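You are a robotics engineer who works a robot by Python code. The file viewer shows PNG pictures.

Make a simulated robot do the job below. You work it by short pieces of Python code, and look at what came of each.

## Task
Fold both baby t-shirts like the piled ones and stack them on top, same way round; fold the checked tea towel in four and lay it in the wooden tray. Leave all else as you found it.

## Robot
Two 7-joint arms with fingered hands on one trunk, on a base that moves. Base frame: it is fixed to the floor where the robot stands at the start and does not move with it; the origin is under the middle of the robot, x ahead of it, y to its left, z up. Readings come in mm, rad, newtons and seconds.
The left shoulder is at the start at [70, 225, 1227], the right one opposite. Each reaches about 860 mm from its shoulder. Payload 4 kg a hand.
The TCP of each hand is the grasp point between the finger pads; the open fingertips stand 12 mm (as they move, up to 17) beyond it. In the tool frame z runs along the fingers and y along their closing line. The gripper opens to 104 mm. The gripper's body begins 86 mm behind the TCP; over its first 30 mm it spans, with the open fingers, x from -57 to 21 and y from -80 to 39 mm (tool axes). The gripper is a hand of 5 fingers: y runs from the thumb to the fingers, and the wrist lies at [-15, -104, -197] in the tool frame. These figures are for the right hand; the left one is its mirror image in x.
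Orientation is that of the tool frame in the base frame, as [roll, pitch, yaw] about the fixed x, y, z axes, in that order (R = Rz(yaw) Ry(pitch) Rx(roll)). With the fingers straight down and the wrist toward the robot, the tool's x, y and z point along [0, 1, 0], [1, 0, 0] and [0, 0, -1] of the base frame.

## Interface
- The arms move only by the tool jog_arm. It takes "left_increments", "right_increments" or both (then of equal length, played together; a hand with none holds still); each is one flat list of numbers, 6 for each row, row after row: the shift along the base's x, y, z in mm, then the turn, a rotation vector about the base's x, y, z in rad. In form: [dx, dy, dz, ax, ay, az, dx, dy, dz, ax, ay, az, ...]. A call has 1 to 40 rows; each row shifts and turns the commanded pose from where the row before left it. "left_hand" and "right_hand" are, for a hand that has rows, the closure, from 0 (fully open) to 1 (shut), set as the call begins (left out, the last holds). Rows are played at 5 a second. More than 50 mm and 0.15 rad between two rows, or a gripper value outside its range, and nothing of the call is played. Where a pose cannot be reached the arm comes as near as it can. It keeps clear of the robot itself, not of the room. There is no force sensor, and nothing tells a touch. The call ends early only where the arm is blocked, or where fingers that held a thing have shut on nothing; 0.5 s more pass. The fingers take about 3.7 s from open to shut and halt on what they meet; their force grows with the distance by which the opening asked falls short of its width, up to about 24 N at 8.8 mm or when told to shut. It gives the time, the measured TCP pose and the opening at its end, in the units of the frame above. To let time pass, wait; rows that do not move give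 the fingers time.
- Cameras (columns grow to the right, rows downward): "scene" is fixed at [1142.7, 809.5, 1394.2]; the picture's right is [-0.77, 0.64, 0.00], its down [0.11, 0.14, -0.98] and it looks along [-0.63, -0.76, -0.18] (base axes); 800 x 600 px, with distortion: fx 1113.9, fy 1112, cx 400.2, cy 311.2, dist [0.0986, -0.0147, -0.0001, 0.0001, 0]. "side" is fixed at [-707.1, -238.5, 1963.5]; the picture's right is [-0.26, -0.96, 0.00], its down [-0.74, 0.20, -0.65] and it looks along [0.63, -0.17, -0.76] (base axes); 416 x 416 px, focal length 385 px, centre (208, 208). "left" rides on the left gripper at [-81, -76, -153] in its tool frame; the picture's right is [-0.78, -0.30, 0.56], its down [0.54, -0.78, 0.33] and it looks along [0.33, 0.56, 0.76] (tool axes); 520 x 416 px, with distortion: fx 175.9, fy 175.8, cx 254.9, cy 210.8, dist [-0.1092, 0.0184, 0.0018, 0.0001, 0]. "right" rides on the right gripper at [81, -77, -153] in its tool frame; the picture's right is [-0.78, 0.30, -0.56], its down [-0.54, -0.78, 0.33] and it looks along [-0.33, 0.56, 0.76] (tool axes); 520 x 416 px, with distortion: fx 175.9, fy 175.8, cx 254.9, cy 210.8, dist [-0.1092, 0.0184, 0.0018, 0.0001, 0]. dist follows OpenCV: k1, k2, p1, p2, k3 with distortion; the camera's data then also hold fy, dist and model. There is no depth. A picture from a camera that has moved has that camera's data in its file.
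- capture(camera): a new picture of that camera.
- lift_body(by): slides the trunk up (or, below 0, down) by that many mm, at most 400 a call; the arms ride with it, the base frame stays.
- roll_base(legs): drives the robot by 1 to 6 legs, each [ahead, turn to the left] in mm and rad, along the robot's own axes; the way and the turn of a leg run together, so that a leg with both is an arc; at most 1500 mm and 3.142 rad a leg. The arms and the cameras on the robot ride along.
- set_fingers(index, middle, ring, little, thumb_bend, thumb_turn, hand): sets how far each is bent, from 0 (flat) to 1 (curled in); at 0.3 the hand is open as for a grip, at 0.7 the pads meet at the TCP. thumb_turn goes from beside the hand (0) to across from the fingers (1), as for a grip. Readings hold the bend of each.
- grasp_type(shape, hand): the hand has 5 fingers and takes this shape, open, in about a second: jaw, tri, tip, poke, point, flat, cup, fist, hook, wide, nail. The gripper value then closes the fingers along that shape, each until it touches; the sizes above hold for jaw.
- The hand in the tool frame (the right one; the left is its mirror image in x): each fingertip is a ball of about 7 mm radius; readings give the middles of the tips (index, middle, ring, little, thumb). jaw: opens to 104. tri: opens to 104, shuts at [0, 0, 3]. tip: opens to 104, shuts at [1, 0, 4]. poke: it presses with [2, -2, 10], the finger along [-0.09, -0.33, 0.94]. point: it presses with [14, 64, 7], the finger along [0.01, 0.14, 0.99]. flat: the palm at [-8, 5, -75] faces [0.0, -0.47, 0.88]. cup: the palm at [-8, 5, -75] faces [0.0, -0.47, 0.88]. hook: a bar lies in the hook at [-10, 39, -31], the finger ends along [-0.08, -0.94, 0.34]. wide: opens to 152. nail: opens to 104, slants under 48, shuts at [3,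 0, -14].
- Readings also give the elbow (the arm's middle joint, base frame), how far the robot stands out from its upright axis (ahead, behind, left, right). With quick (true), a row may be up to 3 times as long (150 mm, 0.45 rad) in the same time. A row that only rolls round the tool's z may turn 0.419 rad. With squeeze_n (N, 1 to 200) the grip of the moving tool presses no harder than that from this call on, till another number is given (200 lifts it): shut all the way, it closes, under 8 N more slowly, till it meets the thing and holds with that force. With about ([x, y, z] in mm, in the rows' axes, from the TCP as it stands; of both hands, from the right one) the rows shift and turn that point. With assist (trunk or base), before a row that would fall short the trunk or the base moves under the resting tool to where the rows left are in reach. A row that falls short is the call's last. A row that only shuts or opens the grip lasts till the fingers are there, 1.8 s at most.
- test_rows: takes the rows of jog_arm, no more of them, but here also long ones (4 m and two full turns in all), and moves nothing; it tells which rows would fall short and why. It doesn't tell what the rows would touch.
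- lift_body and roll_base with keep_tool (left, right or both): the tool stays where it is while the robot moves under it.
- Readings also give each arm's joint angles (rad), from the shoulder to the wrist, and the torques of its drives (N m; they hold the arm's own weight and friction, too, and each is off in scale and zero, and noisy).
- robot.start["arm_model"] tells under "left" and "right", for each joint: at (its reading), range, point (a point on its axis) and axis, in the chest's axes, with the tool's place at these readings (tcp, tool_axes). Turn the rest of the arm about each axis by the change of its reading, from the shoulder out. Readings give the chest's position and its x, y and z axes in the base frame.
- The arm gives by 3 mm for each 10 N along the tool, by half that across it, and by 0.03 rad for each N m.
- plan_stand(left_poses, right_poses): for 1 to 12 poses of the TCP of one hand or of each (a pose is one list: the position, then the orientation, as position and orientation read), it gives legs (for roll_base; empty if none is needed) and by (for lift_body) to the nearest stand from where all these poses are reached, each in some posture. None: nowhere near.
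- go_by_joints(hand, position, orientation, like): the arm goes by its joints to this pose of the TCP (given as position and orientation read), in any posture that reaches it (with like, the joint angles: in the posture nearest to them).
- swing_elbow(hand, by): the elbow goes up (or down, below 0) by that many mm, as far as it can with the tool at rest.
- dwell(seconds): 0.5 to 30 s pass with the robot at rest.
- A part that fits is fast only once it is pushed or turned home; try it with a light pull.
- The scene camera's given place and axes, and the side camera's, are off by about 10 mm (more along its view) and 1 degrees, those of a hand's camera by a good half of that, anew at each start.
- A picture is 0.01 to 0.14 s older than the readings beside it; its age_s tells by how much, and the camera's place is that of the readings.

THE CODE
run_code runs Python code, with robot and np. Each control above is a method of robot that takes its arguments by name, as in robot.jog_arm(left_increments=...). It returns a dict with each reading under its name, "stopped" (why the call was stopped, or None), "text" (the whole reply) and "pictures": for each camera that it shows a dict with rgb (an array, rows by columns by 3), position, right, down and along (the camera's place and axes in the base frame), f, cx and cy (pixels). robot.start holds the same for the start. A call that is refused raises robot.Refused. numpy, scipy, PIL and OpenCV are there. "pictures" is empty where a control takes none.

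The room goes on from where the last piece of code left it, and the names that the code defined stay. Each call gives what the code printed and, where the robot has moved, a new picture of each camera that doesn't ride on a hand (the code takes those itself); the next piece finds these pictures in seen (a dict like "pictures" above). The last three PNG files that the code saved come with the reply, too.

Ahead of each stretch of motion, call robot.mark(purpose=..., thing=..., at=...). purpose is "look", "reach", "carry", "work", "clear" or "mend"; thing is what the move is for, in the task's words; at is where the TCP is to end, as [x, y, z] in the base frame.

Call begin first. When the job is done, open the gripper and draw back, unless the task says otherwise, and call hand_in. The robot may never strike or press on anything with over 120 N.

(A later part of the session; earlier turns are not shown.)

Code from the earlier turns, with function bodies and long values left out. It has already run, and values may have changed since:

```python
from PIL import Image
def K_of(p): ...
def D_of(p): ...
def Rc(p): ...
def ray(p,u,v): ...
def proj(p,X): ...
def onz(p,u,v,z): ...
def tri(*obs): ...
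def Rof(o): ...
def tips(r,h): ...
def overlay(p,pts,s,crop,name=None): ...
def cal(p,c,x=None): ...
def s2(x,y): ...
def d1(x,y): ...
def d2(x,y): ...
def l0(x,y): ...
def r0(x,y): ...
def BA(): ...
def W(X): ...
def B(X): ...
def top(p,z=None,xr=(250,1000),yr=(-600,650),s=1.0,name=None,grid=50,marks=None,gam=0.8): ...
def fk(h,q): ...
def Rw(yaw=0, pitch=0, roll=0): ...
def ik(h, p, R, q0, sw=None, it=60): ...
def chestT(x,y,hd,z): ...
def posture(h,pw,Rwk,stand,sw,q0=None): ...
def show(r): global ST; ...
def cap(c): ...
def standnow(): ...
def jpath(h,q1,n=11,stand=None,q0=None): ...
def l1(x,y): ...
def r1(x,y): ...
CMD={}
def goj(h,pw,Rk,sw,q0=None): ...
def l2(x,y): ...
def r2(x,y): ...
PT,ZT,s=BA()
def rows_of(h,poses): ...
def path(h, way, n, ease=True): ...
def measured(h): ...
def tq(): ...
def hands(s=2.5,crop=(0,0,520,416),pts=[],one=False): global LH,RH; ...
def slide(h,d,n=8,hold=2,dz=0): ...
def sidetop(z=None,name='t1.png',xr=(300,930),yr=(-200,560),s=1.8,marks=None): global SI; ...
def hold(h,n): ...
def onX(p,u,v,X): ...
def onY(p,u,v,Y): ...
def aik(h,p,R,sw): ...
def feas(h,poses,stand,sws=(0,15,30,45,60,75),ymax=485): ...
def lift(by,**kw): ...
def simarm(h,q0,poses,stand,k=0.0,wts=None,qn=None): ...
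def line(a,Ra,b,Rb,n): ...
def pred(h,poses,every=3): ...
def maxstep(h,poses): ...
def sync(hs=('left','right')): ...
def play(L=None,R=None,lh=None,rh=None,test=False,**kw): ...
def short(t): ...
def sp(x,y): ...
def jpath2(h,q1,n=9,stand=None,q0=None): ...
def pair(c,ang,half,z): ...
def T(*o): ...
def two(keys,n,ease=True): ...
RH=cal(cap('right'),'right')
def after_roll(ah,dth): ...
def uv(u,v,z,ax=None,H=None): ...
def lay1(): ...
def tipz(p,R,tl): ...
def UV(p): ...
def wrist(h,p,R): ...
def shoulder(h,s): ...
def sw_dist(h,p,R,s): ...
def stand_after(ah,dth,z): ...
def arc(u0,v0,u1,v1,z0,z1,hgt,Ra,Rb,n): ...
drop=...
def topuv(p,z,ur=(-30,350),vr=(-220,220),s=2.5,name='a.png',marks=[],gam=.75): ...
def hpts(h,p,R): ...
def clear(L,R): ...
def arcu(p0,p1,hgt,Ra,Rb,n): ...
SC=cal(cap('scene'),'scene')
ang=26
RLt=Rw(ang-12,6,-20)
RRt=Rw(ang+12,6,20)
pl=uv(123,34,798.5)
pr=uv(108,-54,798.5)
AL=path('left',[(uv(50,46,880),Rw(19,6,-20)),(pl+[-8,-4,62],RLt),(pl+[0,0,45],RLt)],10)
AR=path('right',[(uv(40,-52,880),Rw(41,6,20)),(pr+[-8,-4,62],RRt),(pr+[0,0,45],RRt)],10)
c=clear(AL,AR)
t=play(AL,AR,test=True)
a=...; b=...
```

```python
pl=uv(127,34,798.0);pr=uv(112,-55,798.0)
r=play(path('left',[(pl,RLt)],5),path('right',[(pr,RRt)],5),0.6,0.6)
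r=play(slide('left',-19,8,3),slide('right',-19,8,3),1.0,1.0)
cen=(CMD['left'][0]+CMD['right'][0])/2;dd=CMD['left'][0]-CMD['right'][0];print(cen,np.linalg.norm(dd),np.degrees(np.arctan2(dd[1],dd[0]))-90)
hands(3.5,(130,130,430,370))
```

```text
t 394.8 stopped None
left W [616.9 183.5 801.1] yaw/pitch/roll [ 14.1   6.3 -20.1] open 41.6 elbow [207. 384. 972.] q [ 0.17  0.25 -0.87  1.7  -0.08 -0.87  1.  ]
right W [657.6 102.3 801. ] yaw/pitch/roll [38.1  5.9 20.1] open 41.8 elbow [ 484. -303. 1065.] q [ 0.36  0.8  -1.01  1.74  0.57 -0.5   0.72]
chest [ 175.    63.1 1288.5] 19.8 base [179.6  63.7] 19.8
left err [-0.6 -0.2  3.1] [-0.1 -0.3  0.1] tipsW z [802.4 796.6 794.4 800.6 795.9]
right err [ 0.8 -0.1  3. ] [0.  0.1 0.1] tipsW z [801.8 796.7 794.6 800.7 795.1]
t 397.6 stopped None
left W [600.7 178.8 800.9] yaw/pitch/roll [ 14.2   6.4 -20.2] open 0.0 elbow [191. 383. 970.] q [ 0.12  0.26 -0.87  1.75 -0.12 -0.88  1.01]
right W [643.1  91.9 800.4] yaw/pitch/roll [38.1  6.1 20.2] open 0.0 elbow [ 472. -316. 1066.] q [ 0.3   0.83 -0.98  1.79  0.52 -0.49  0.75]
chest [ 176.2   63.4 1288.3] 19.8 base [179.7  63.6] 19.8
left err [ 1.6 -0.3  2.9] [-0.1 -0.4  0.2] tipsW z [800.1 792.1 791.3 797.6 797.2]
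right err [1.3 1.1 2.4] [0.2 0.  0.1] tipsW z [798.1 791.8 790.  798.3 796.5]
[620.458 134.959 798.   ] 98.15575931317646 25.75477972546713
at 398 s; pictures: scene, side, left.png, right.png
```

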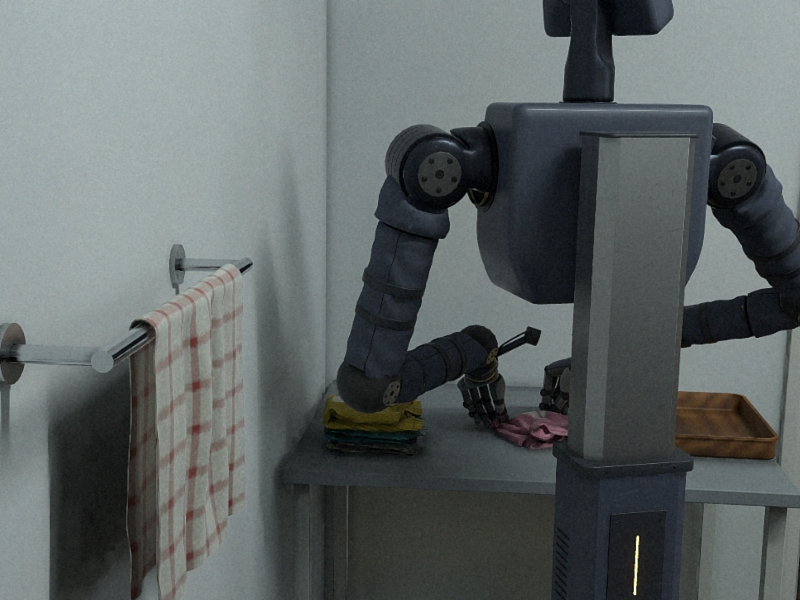

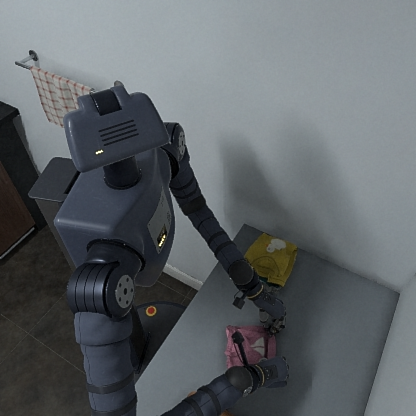

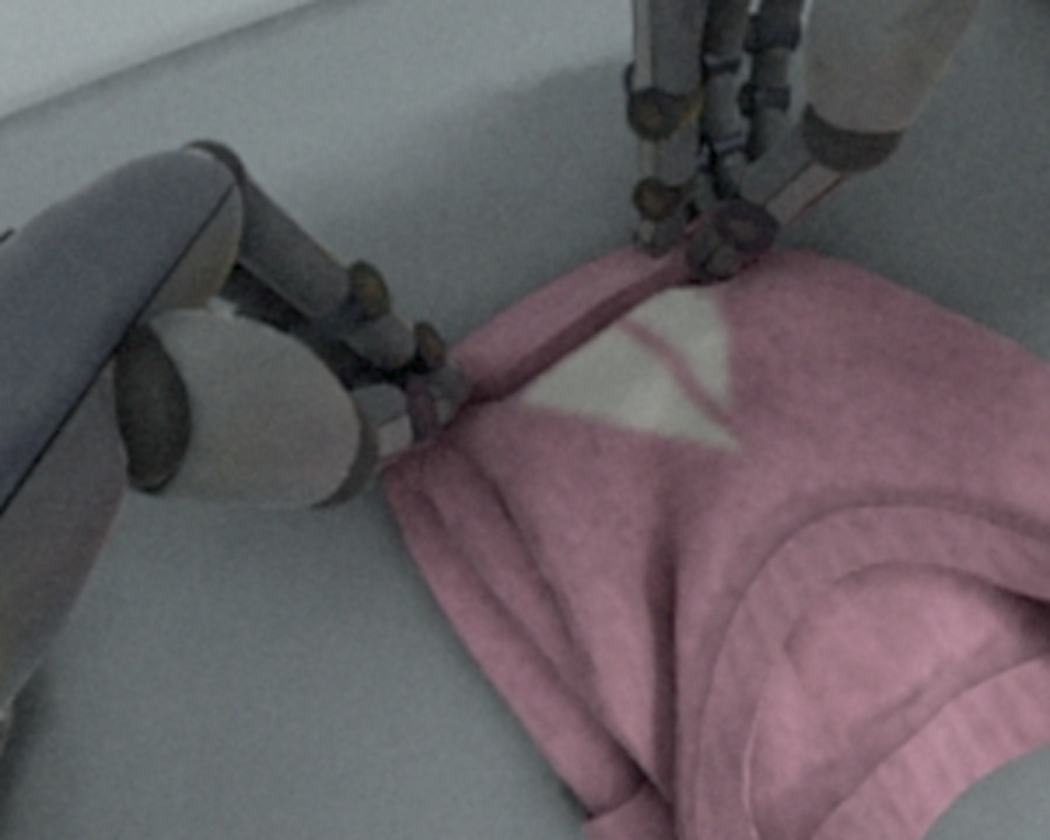

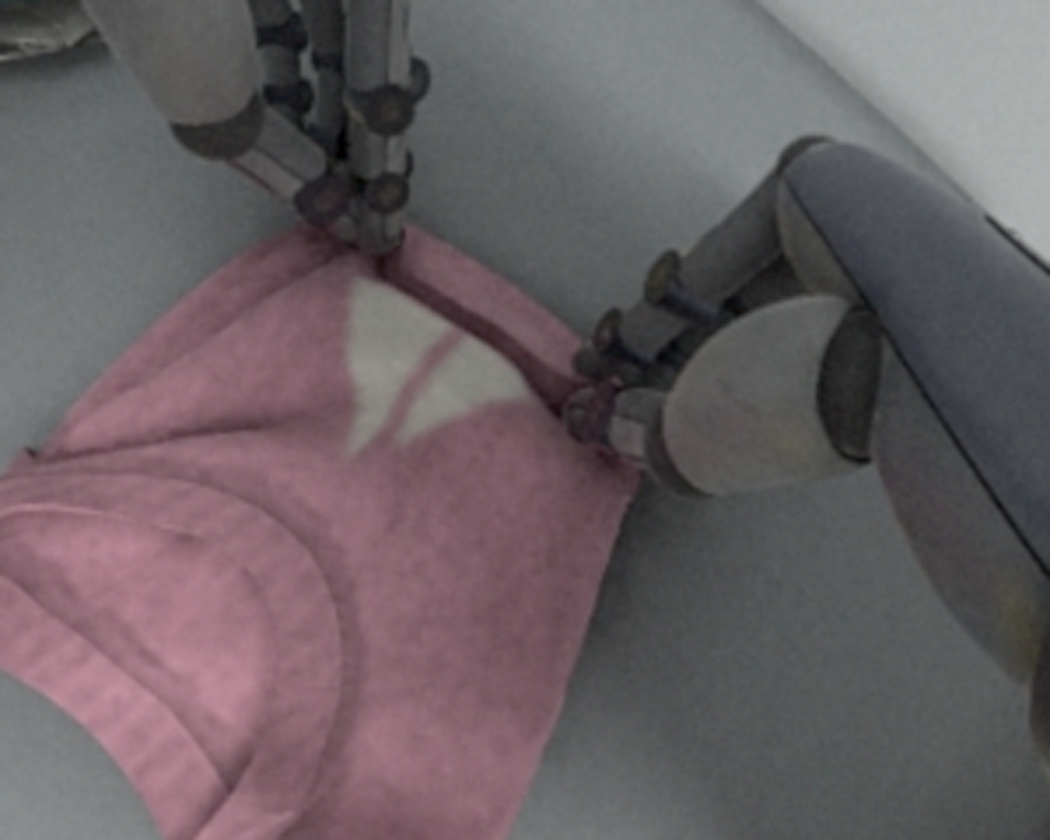

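```python
L,R=two([((620,137),26,49,850,(14,10,-20),(38,10,20)),((612,146),28,49,915,(16,16,-20),(40,16,20)),((600,160),30,49,975,(18,20,-20),(42,20,20))],12)
c=clear(L,R);print(c,maxstep('left',L));pred('left',L,4);pred('right',R,6)
t=play(L,R,test=True)
if 'every row is in reach' in t and c.min()>10:
    robot.mark(purpose='carry',thing='pink baby t-shirt',at=B(np.array([487,470,875])).tolist())
    r=play(L,R,1.0,1.0)
    hands(3,(110,130,460,416));SC=cal(cap('scene'),'scene');overlay(SC,[],6,(420,300,590,460),'c.png')
```

```text
[38. 39. 40. 42. 44. 46. 48. 49. 51. 52. 53. 53.] (np.float64(18.9), np.float64(0.031))
    left 3 [598. 181. 851.] E [186. 390. 971.] [ 0.12  0.29 -0.86  1.91 -0.15 -0.97  1.  ]
    left 7 [587. 191. 924.] E [174. 393. 972.] [ 0.08  0.31 -0.84  2.13 -0.25 -1.1   1.  ]
    left 11 [576. 202. 975.] E [173. 396. 973.] [ 0.08  0.32 -0.83  2.29 -0.28 -1.21  0.98]
    right 5 [639.  98. 888.] E [ 466. -341. 1087.] [ 0.25  0.92 -0.87  2.05  0.44 -0.55  0.83]
    right 11 [624. 118. 975.] E [ 475. -348. 1102.] [ 0.3   0.97 -0.8   2.26  0.44 -0.65  0.87]
every row is in reach
left fingertips at the last pose, as now bent (base frame): [[-276.0, -546.0, 974.0], [-264.0, -559.0, 968.0], [-247.0, -563.0, 966.0], [-231.0, -571.0, 973.0], [-268.0, -548.0, 974.0]]
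right fingertips at the last pose, as now bent (base frame): [[-356.0, -527.0, 974.0], [-376.0, -528.0, 967.0], [-390.0, -523.0, 965.0], [-408.0, -523.0, 973.0], [-360.0, -513.0, 969.0]]
t 400.9 stopped None
left W [575.7 202.5 974.7] yaw/pitch/roll [ 18.   19.9 -20.2] open 0.0 elbow [173. 398. 973.] q [ 0.08  0.32 -0.83  2.29 -0.27 -1.21  0.98]
right W [625.8 117.9 975. ] yaw/pitch/roll [41.9 20.  19.9] open 0.0 elbow [ 477. -348. 1103.] q [ 0.31  0.97 -0.81  2.26  0.44 -0.65  0.88]
chest [ 176.6   63.4 1288. ] 19.8 base [179.7  63.6] 19.8
left err [ 0.2  0.  -0.3] [-0.2  0.  -0.1] tipsW z [975.  967.1 965.7 972.1 972.9]
right err [1.3 0.3 0. ] [-0.  -0.1 -0.2] tipsW z [974.  967.  965.3 973.7 968.5]
at 402 s; pictures: scene, side, left.png, right.png, c.png
```

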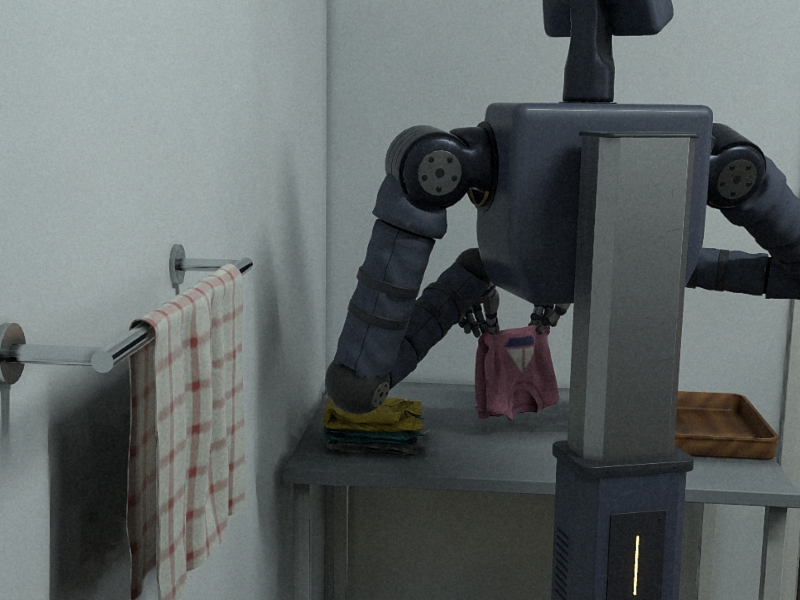

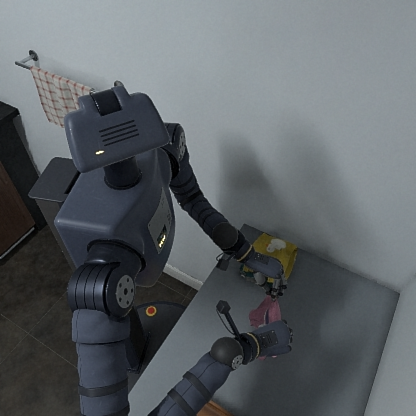

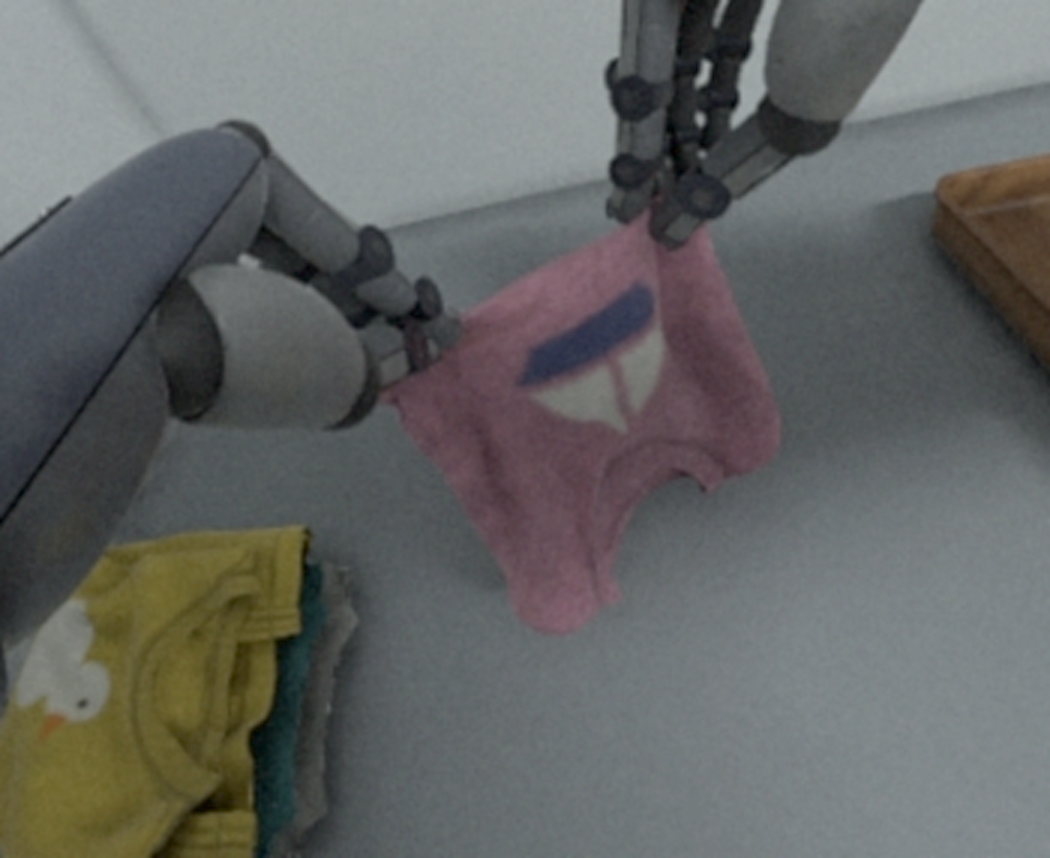

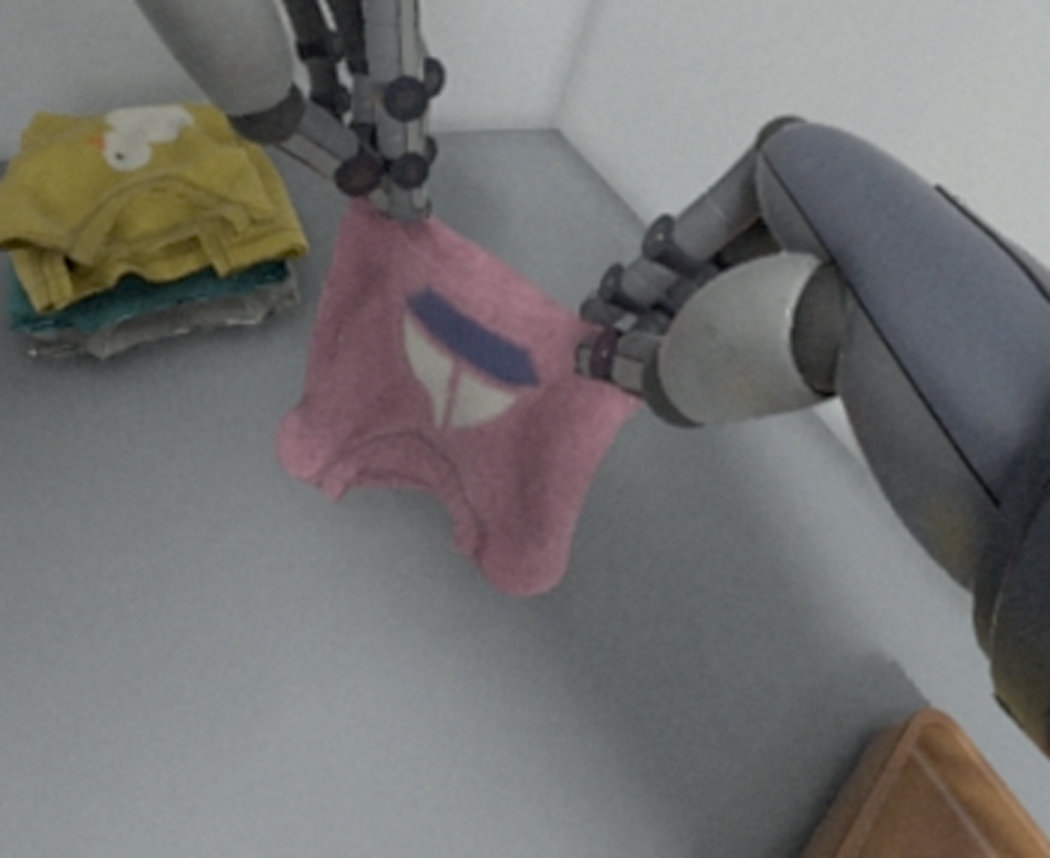

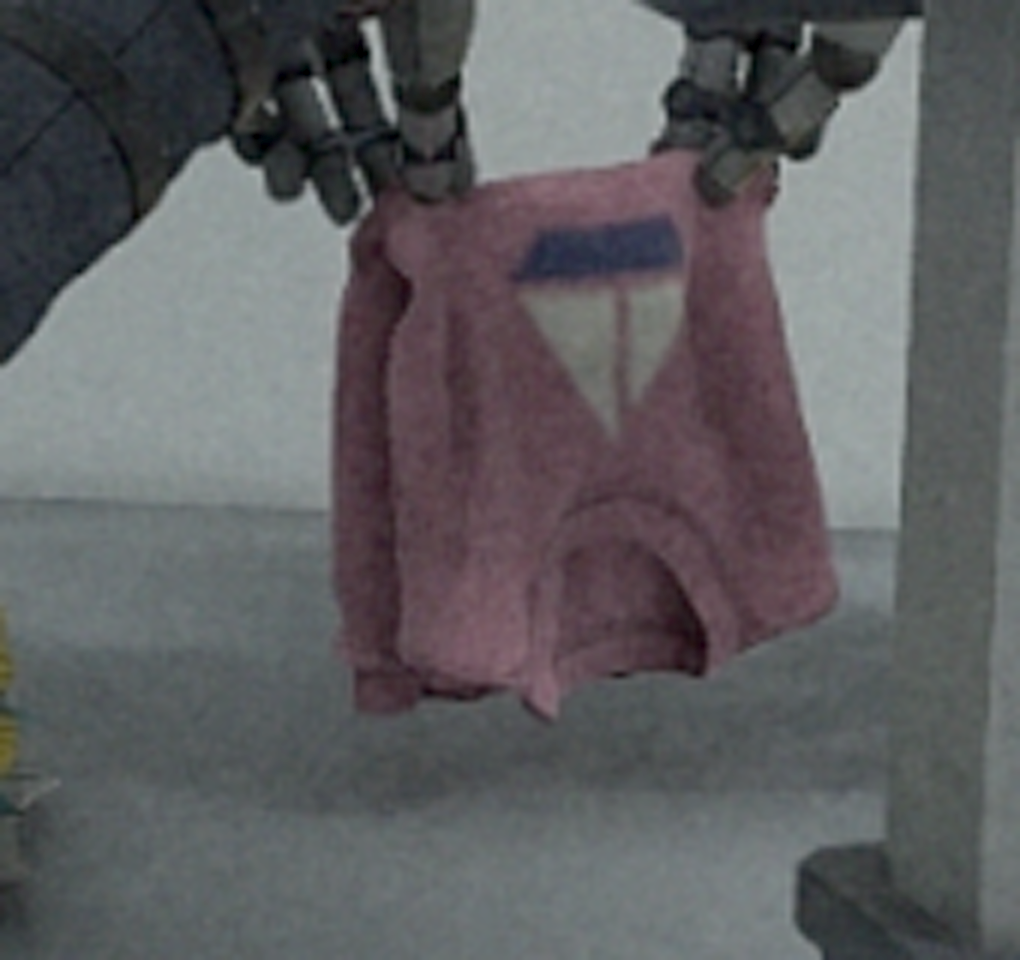

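```python
def keysP():
    return [((520,268),58,49,1030,(42,20,-19),(62,20,22)),
            ((492,318),84,49,1000,(62,20,-16),(76,20,26)),
            ((488,345),90,49,978,(66,20,-16),(78,20,26)),
            ((488,380),90,49,945,(67,20,-16),(80,20,26)),
            ((488,420),90,49,912,(68,20,-16),(81,20,27)),
            ((488,456),90,49,884,(68,20,-16),(82,20,27)),
            ((488,468),90,49,873,(68,20,-16),(82,20,27))]
sv=dict(CMD)
for ah,dth,dz in [(-42,15,80),(-35,15,80),(-42,15,60)]:
    s1,C1=after_roll(ah,dth);s1=(s1[0],s1[1],s1[2],s1[3]+dz)
    for h in C1: CMD[h]=(C1[h][0]+[0,0,dz],C1[h][1])
    L,R=two(keysP(),24)
    print(np.round(s1),CMD['left'][0].round(0),clear(L,R).min(),maxstep('left',L))
    for h,P in (('left',L),('right',R)):
        o=simarm(h,ST[h+'_joint angles'],P,s1)
        print('  ',h,[tuple(x[1].round(0).astype(int).tolist()) for x in o[::4]+[o[-1]]],'qmax',np.max([x[0] for x in o],0).round(2),'qmin',np.min([x[0] for x in o],0).round(2),sw_dist(h,*P[-1],s1))
    CMD.update(sv)
```

```text
[ 139.   44.   35. 1368.] [ 489.  282. 1055.] 31.0 (np.float64(15.6), np.float64(0.081))
   left [(47, 359, 1051), (29, 321, 1044), (18, 280, 1042), (9, 295, 1044), (5, 318, 1047), (5, 337, 1051), (7, 345, 1052)] qmax [ 0.06  0.33 -0.6   2.28 -0.33 -1.01  1.59] qmin [-0.16  0.16 -0.84  1.76 -0.88 -1.36  1.  ] 440
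   right [(539, -272, 1183), (563, -234, 1181), (606, -158, 1203), (597, -100, 1180), (561, -48, 1143), (527, 8, 1130), (507, 43, 1132)] qmax [ 0.89  0.96 -0.84  2.22  2.02 -0.25  0.85] qmin [ 0.33  0.01 -1.47  0.65  0.47 -0.61 -1.09] 620
[ 145.   47.   35. 1368.] [ 495.  285. 1055.] 31.0 (np.float64(15.5), np.float64(0.081))
   left [(51, 361, 1051), (28, 322, 1045), (18, 281, 1043), (9, 296, 1045), (5, 319, 1048), (5, 339, 1052), (7, 347, 1053)] qmax [ 0.06  0.34 -0.6   2.28 -0.33 -1.01  1.59] qmin [-0.17  0.16 -0.85  1.77 -0.89 -1.36  1.  ] 436
   right [(544, -269, 1182), (566, -234, 1180), (609, -158, 1200), (606, -98, 1185), (570, -49, 1144), (535, 5, 1129), (516, 38, 1129)] qmax [ 0.9   0.96 -0.84  2.23  2.01 -0.23  0.85] qmin [ 0.33  0.04 -1.5   0.71  0.46 -0.62 -1.05] 615
[ 139.   44.   35. 1348.] [ 489.  282. 1035.] 31.0 (np.float64(15.1), np.float64(0.078))
   left [(49, 357, 1030), (36, 317, 1023), (25, 286, 1021), (14, 303, 1024), (7, 325, 1028), (5, 344, 1032), (5, 351, 1034)] qmax [ 0.06  0.35 -0.61  2.29 -0.34 -1.06  1.55] qmin [-0.13  0.16 -0.85  1.82 -0.86 -1.43  1.  ] 424
   right [(542, -269, 1164), (573, -222, 1167), (600, -157, 1174), (594, -102, 1156), (566, -51, 1127), (535, 0, 1114), (518, 29, 1113)] qmax [ 0.84  0.96 -0.85  2.22  1.93 -0.33  0.84] qmin [ 0.36  0.06 -1.36  0.78  0.5  -0.62 -0.94] 608
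at 402 s; pictures: none, as the robot has not moved
```

```python
r=lift(68)
r=robot.roll_base(legs=[[-38,np.radians(15)]]);show(r);sync()
K=keysP()
L,R=two(K[:2]+[((489,332),90,49,992,(65,20,-16),(78,20,26))],13)
c=clear(L,R);print(c.min(),maxstep('left',L));pred('left',L,4)
t=play(L,R,test=True)
if 'every row is in reach' in t and c.min()>10:
    r=play(L,R,1.0,1.0)
    hands(3,(110,130,460,416));SC=cal(cap('scene'),'scene');overlay(SC,[],6,(300,290,480,470),'c.png')
```

```text
t 405.1 stopped None
left W [ 575.7  202.5 1042.1] yaw/pitch/roll [ 18.   19.9 -20.2] open 0.0 elbow [ 173.  398. 1041.] q [ 0.08  0.32 -0.83  2.29 -0.27 -1.2   0.98]
right W [ 625.2  117.7 1042.4] yaw/pitch/roll [41.9 19.9 20. ] open 0.0 elbow [ 476. -349. 1172.] q [ 0.31  0.97 -0.82  2.26  0.43 -0.65  0.88]
chest [ 176.7   63.6 1356.4] 19.8 base [179.6  63.7] 19.8
t 406.9 stopped None
left W [ 492.2  283.3 1043.1] yaw/pitch/roll [ 33.   19.9 -20.2] open 0.0 elbow [  54.  367. 1041.] q [ 0.08  0.32 -0.83  2.29 -0.27 -1.21  0.98]
right W [ 562.1  214.3 1043.5] yaw/pitch/roll [56.9 20.  19.9] open 0.0 elbow [ 540. -274. 1172.] q [ 0.31  0.97 -0.81  2.26  0.44 -0.65  0.88]
chest [ 142.4   46.1 1356.3] 34.8 base [143.9  49.8] 34.8
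33.0 (np.float64(9.2), np.float64(0.059))
    left 3 [ 476.  295. 1028.] E [  39.  334. 1033.] [-0.01  0.26 -0.84  2.28 -0.51 -1.27  1.07]
    left 7 [ 452.  313. 1010.] E [  24.  299. 1030.] [-0.11  0.2  -0.85  2.24 -0.76 -1.36  1.19]
    left 11 [441. 329. 994.] E [  23.  281. 1030.] [-0.14  0.15 -0.83  2.18 -0.88 -1.41  1.28]
    left 12 [440. 332. 992.] E [  23.  280. 1030.] [-0.15  0.15 -0.82  2.18 -0.89 -1.41  1.29]
every row is in reach
left fingertips at the last pose, as now bent (base frame): [[-88.0, -548.0, 991.0], [-68.0, -550.0, 985.0], [-55.0, -539.0, 985.0], [-39.0, -533.0, 992.0], [-80.0, -546.0, 990.0]]
right fingertips at the last pose, as now bent (base frame): [[-142.0, -613.0, 992.0], [-157.0, -624.0, 984.0], [-170.0, -631.0, 979.0], [-185.0, -641.0, 985.0], [-153.0, -604.0, 986.0]]
t 410.1 stopped None
left W [440.4 332.6 991.6] yaw/pitch/roll [ 64.8  20.  -16. ] open 0.0 elbow [  27.  299. 1030.] q [-0.1   0.19 -0.87  2.18 -0.86 -1.45  1.33]
right W [538.9 332.2 991.8] yaw/pitch/roll [77.8 19.7 26.1] open 0.0 elbow [ 608. -145. 1186.] q [ 0.86  0.7  -1.38  1.73  1.35 -0.33  0.09]
chest [ 143.3   46.4 1356.3] 34.8 base [143.8  49.9] 34.8
left err [ 0.4  0.6 -0.4] [-0.   0.  -0.2] tipsW z [991.7 984.4 984.4 992.1 991.5]
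right err [ 0.9  0.2 -0.2] [-0.3  0.2 -0.2] tipsW z [991.7 983.8 979.5 986.1 986.1]
at 411 s; pictures: scene, side, left.png, right.png, c.png
```

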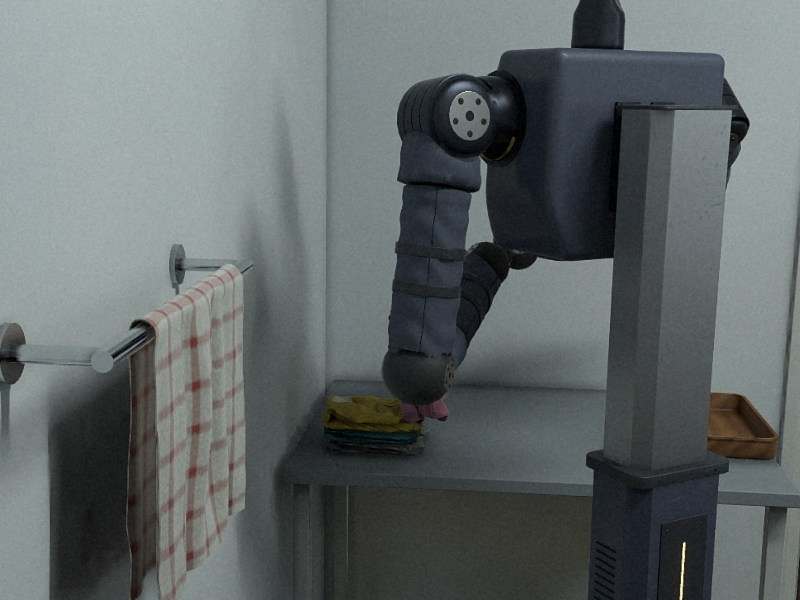

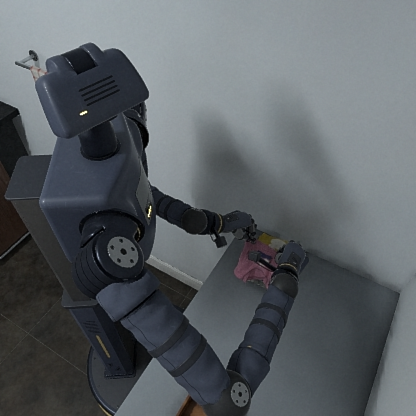

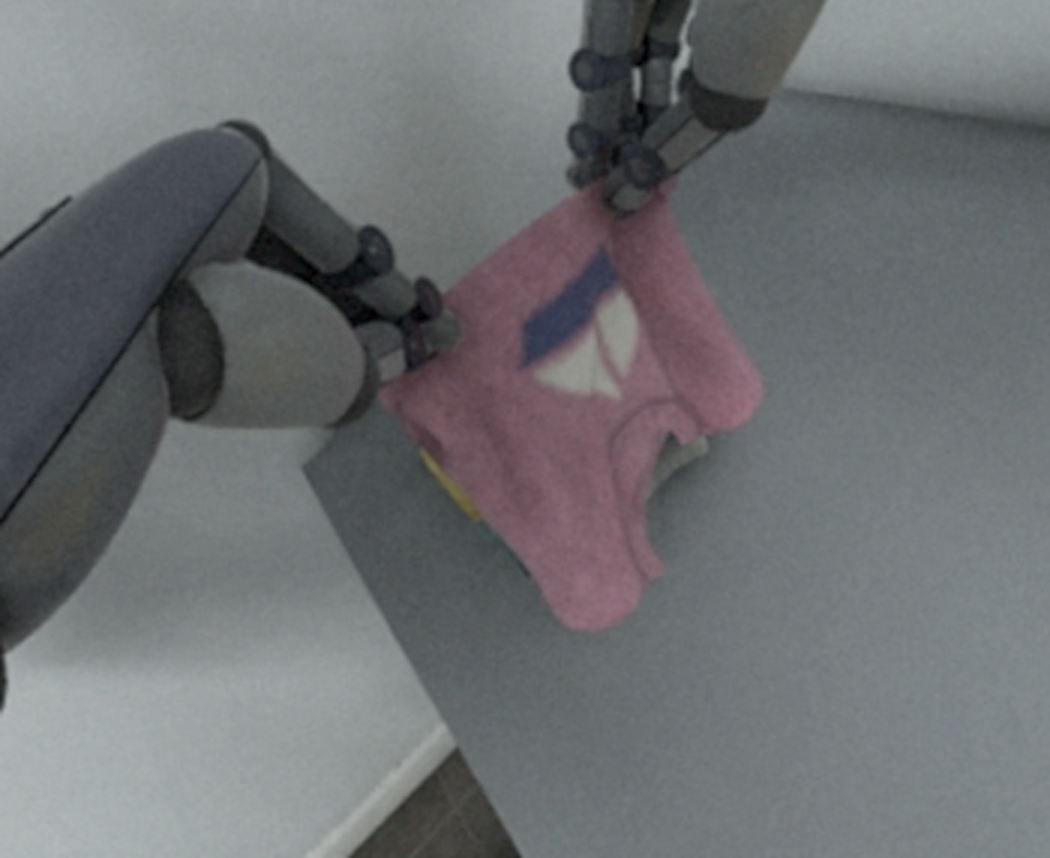

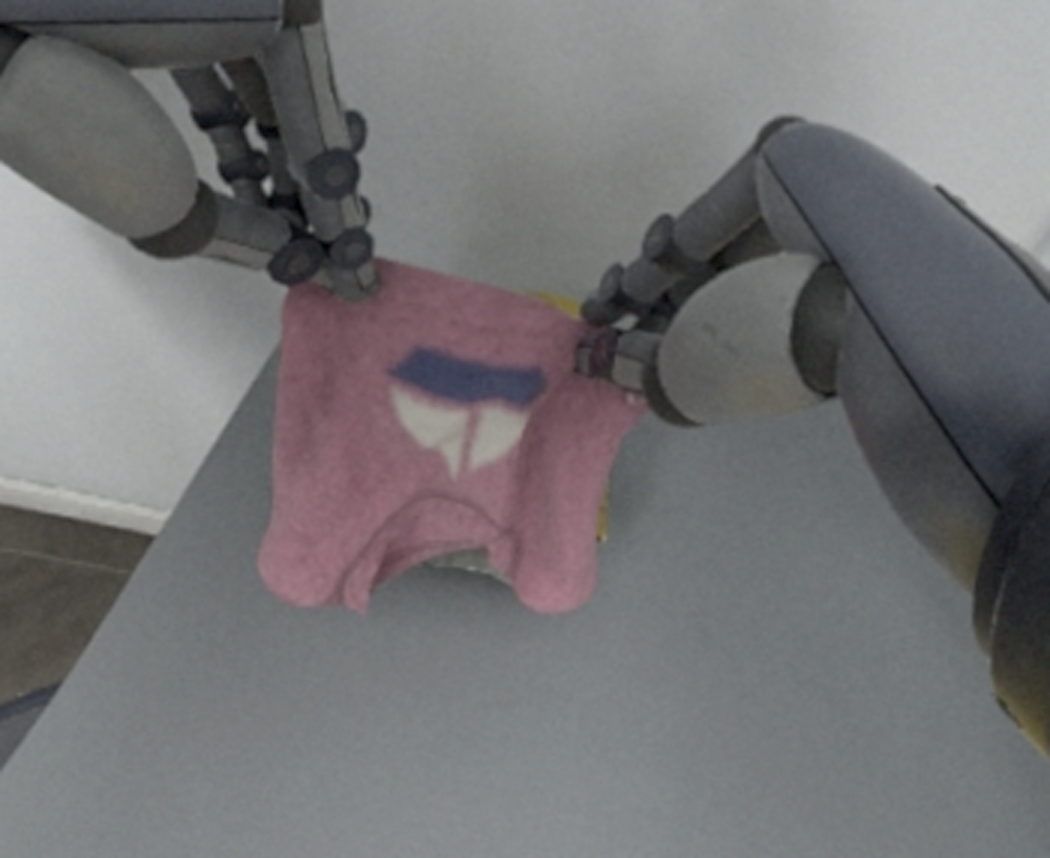

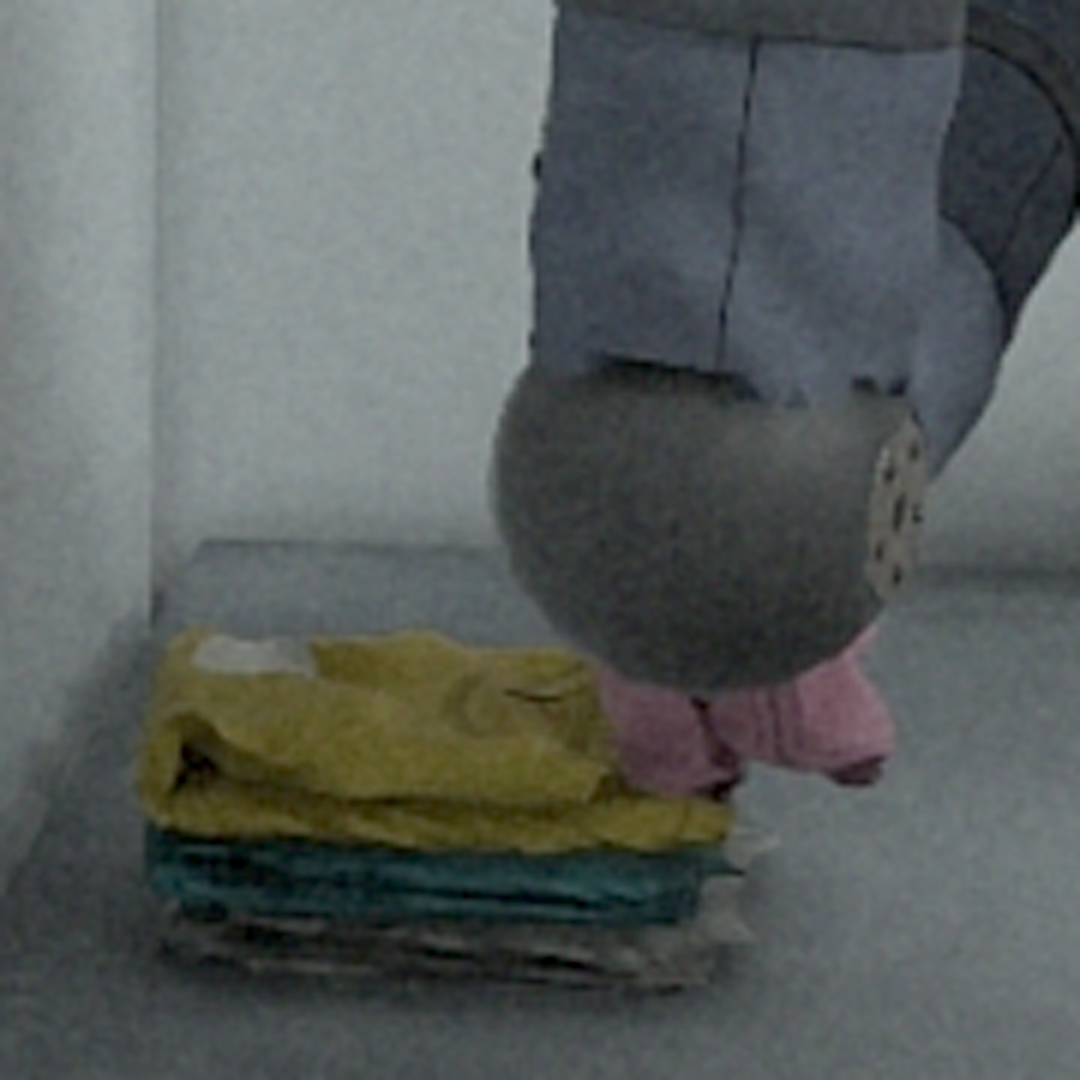

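```python
for nm,(x,y),X in [('pink hem far side',(622,778),425),('pink hem flap',(735,795),425),('pink chest',(885,775),420),('yellow hem end',(733,815),412),('yellow fold',(140,780),412),('yellow fold top',(190,630),490),('yellow chest top',(420,632),540),('teal end',(745,872),412),('grey end',(752,935),412)]:
    print(nm,W(onX(SC,300+x/6-.5,290+y/6-.5,X)).round(0))
```

```text
pink hem far side [-546.   51.  845.]
pink hem flap [-523.   74.  841.]
pink chest [-490.  101.  850.]
yellow hem end [-513.   65.  839.]
yellow fold [-631.  -55.  843.]
yellow fold top [-685.    2.  866.]
yellow chest top [-677.   82.  854.]
teal end [-511.   68.  823.]
grey end [-509.   70.  804.]
at 411 s; pictures: none, as the robot has not moved
```

```python
for nm,(x,y),X in [('pink hem far side',(622,778),425),('pink hem flap',(735,795),425),('pink chest',(885,775),420),('yellow hem end',(733,815),412),('yellow fold',(140,780),412),('yellow fold top',(190,630),490),('yellow chest top',(420,632),540),('teal end',(745,872),412),('grey end',(752,935),412)]:
    print(nm,onX(SC,300+x/6-.5,290+y/6-.5,X).round(0))
```

```text
pink hem far side [425. 346. 845.]
pink hem flap [425. 314. 841.]
pink chest [420. 271. 850.]
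yellow hem end [412. 313. 839.]
yellow fold [412. 482. 843.]
yellow fold top [490. 479. 866.]
yellow chest top [540. 416. 854.]
teal end [412. 310. 823.]
grey end [412. 307. 804.]
at 411 s; pictures: none, as the robot has not moved
```

```python
L,R=two([((488,354),90,49,973,(66,20,-16),(78,20,26)),
            ((488,386),90,49,946,(67,20,-16),(80,20,26)),
            ((488,421),90,49,915,(68,20,-16),(81,20,27)),
            ((488,452),90,49,890,(68,20,-16),(82,20,27)),
            ((488,464),90,49,880,(68,20,-16),(82,20,27))],14)
c=clear(L,R);print(c.min(),maxstep('left',L));pred('left',L,5)
t=play(L,R,test=True)
if 'every row is in reach' in t and c.min()>10:
    r=play(L,R,1.0,1.0)
    hands(3,(110,130,460,416));SC=cal(cap('scene'),'scene');overlay(SC,[],6,(300,290,480,470),'c.png')
```

```text
31.0 (np.float64(15.5), np.float64(0.007))
    left 4 [439. 375. 956.] E [  15.  322. 1035.] [-0.1   0.27 -0.78  2.09 -0.8  -1.35  1.43]
    left 9 [439. 432. 906.] E [   7.  349. 1042.] [-0.08  0.35 -0.7   1.93 -0.73 -1.19  1.54]
    left 13 [439. 464. 880.] E [   6.  364. 1046.] [-0.05  0.39 -0.66  1.83 -0.7  -1.09  1.6 ]
every row is in reach
left fingertips at the last pose, as now bent (base frame): [[5.0, -642.0, 879.0], [26.0, -642.0, 873.0], [38.0, -631.0, 873.0], [54.0, -624.0, 881.0], [14.0, -640.0, 879.0]]
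right fingertips at the last pose, as now bent (base frame): [[-49.0, -706.0, 880.0], [-63.0, -718.0, 872.0], [-76.0, -725.0, 867.0], [-90.0, -737.0, 873.0], [-60.0, -699.0, 874.0]]
t 413.9 stopped None
left W [439.3 464.3 879.9] yaw/pitch/roll [ 68.   20.  -16.1] open 0.0 elbow [   6.  361. 1045.] q [-0.06  0.38 -0.65  1.83 -0.7  -1.08  1.59]
right W [537.2 464.  879.7] yaw/pitch/roll [81.8 19.8 26.8] open 0.0 elbow [ 524.   22. 1118.] q [ 0.74  0.09 -1.11  0.83  1.9  -0.53 -0.89]
chest [ 143.1   46.2 1356.2] 34.8 base [143.8  49.9] 34.8
left err [ 0.3  0.3 -0.1] [-0.  -0.1 -0. ] tipsW z [880.  872.7 872.7 880.3 879.8]
right err [ 0.2  0.  -0.3] [-0.2 -0.2 -0.3] tipsW z [879.7 871.5 867.2 873.5 874. ]
at 415 s; pictures: scene, side, left.png, right.png, c.png
```

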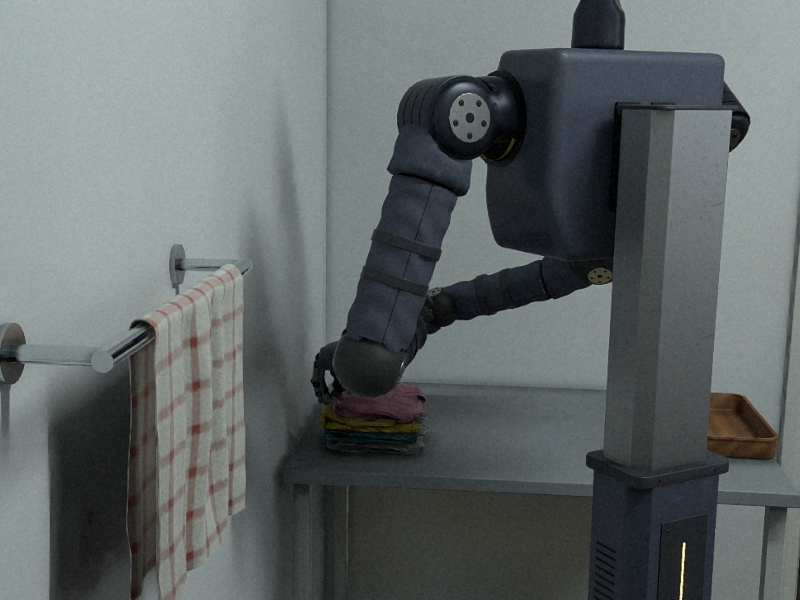

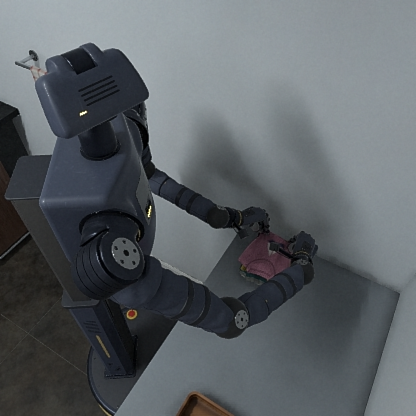

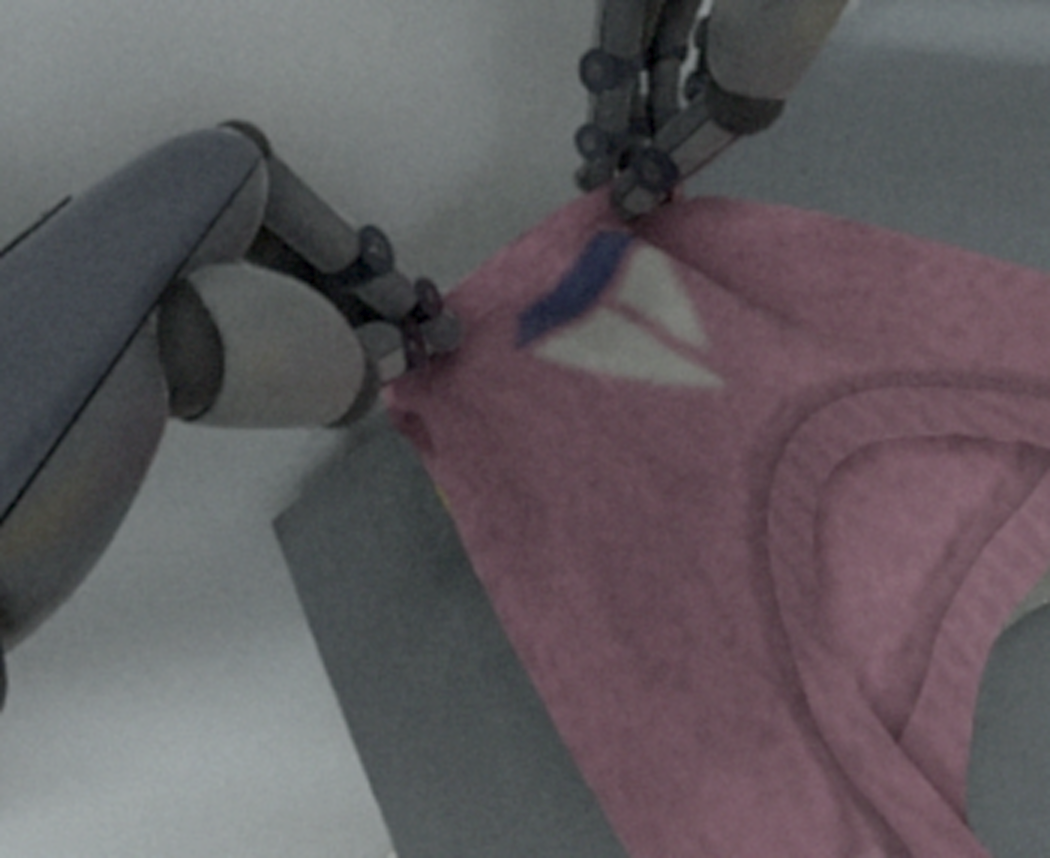

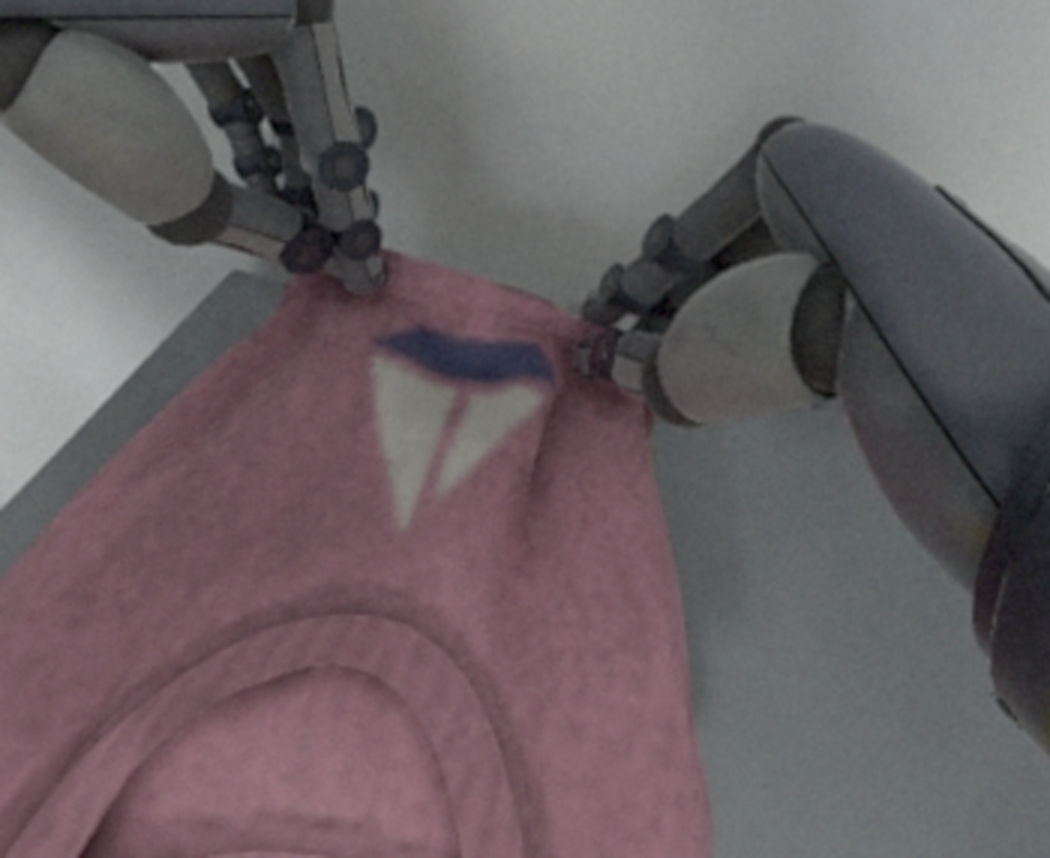

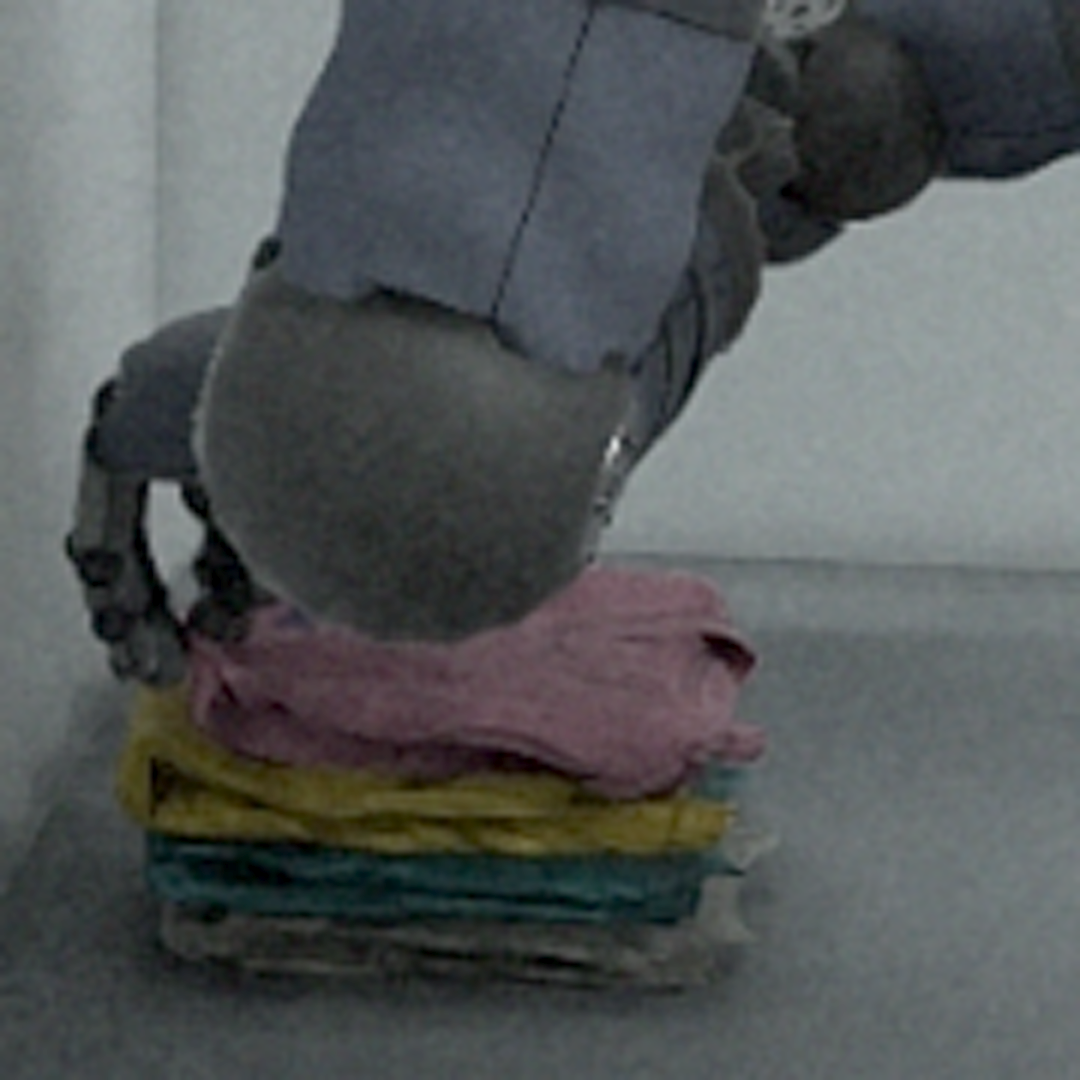

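```python
L,R=two([((488,472),90,49,874,(68,20,-16),(82,20,27))],3)
t=play(L,R,test=True)
r=play(L,R,1.0,1.0)
L,R=two([((488,473),90,50,876,(68,17,-16),(82,17,27))],5,ease=False)
robot.mark(purpose='clear',thing='pink baby t-shirt',at=B(np.array([488,400,990])).tolist())
r=play(L,R,0.68,0.68)
L,R=two([((488,470),90,52,915,(67,16,-16),(81,16,27)),((490,430),86,60,975,(62,14,-16),(78,14,26)),((495,370),78,70,1000,(52,10,-16),(72,10,24))],10)
c=clear(L,R);print(c.min(),maxstep('left',L));pred('left',L,5)
t=play(L,R,test=True)
if 'every row is in reach' in t and c.min()>10:
    r=play(L,R,0.68,0.68)
    hands(2.2);SC=cal(cap('scene'),'scene');overlay(SC,[],6,(300,290,480,470),'c.png')
```

```text
every row is in reach
left fingertips at the last pose, as now bent (base frame): [[11.0, -648.0, 873.0], [32.0, -647.0, 867.0], [44.0, -637.0, 867.0], [60.0, -629.0, 875.0], [20.0, -646.0, 873.0]]
right fingertips at the last pose, as now bent (base frame): [[-43.0, -712.0, 874.0], [-58.0, -723.0, 865.0], [-70.0, -731.0, 861.0], [-84.0, -743.0, 867.0], [-55.0, -704.0, 868.0]]
t 418.3 stopped None
left W [438.8 472.5 874.3] yaw/pitch/roll [ 68.   20.  -16.2] open 0.0 elbow [   6.  368. 1047.] q [-0.05  0.4  -0.65  1.81 -0.69 -1.07  1.61]
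right W [536.7 472.2 873.7] yaw/pitch/roll [82.3 19.8 26.9] open 0.0 elbow [ 516.   37. 1119.] q [ 0.74  0.04 -1.08  0.74  1.92 -0.56 -0.96]
chest [ 143.1   46.8 1355.8] 34.8 base [143.8  49.9] 34.8
left err [-0.2  0.5  0.3] [-0.  -0.2 -0. ] tipsW z [874.4 867.  867.  874.7 874.2]
right err [-0.3  0.2 -0.3] [-0.2 -0.   0.2] tipsW z [873.7 865.4 861.1 867.4 868. ]
t 419.9 stopped None
left W [438.3 473.4 876.5] yaw/pitch/roll [ 67.9  17.  -16.2] open 33.2 elbow [   7.  373. 1048.] q [-0.04  0.41 -0.64  1.83 -0.6  -1.08  1.56]
right W [538.  472.8 875.9] yaw/pitch/roll [82.2 16.8 27.1] open 34.2 elbow [ 522.   42. 1127.] q [ 0.78  0.04 -1.13  0.74  1.88 -0.57 -0.86]
chest [ 143.1   46.4 1355.8] 34.8 base [143.8  49.9] 34.8
left err [0.3 0.4 0.5] [-0.1 -0.2 -0.2] tipsW z [881.5 876.9 876.5 884.1 866. ]
right err [-0.  -0.2 -0.1] [-0.2  0.1  0.2] tipsW z [881.7 874.5 871.2 874.1 866.3]
39.0 (np.float64(23.0), np.float64(0.058))
    left 4 [432. 449. 959.] E [   3.  392. 1056.] [-0.01  0.47 -0.63  2.13 -0.41 -1.29  1.36]
    left 9 [ 427.  385. 1000.] E [   8.  400. 1058.] [ 0.02  0.48 -0.68  2.32 -0.24 -1.41  1.2 ]
every row is in reach
left fingertips at the last pose, as now bent (base frame): [[-39.0, -598.0, 1002.0], [-22.0, -597.0, 998.0], [-5.0, -595.0, 997.0], [13.0, -595.0, 1005.0], [-38.0, -550.0, 993.0]]
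right fingertips at the last pose, as now bent (base frame): [[-136.0, -667.0, 1003.0], [-150.0, -675.0, 996.0], [-163.0, -684.0, 994.0], [-181.0, -692.0, 998.0], [-163.0, -627.0, 993.0]]
t 422.4 stopped None
left W [ 426.4  384.3 1000.4] yaw/pitch/roll [ 52.1  10.  -16.1] open 33.2 elbow [   8.  399. 1059.] q [ 0.02  0.48 -0.68  2.32 -0.24 -1.4   1.2 ]
right W [ 564.1  355.6 1000.4] yaw/pitch/roll [72.  10.  24.1] open 34.2 elbow [ 629. -103. 1219.] q [ 1.05  0.62 -1.5   1.67  1.12 -0.48  0.54]
chest [ 143.1   45.9 1356.9] 34.8 base [143.8  49.9] 34.8
left err [-0.1 -0.3  0.4] [-0.1 -0.1  0.1] tipsW z [1002.6  997.7  997.3 1004.7  992.7]
right err [0.6 0.1 0.4] [0.  0.1 0. ] tipsW z [1003.   996.4  993.8  997.7  993.5]
at 422 s; pictures: scene, side, left.png, right.png, c.png
```

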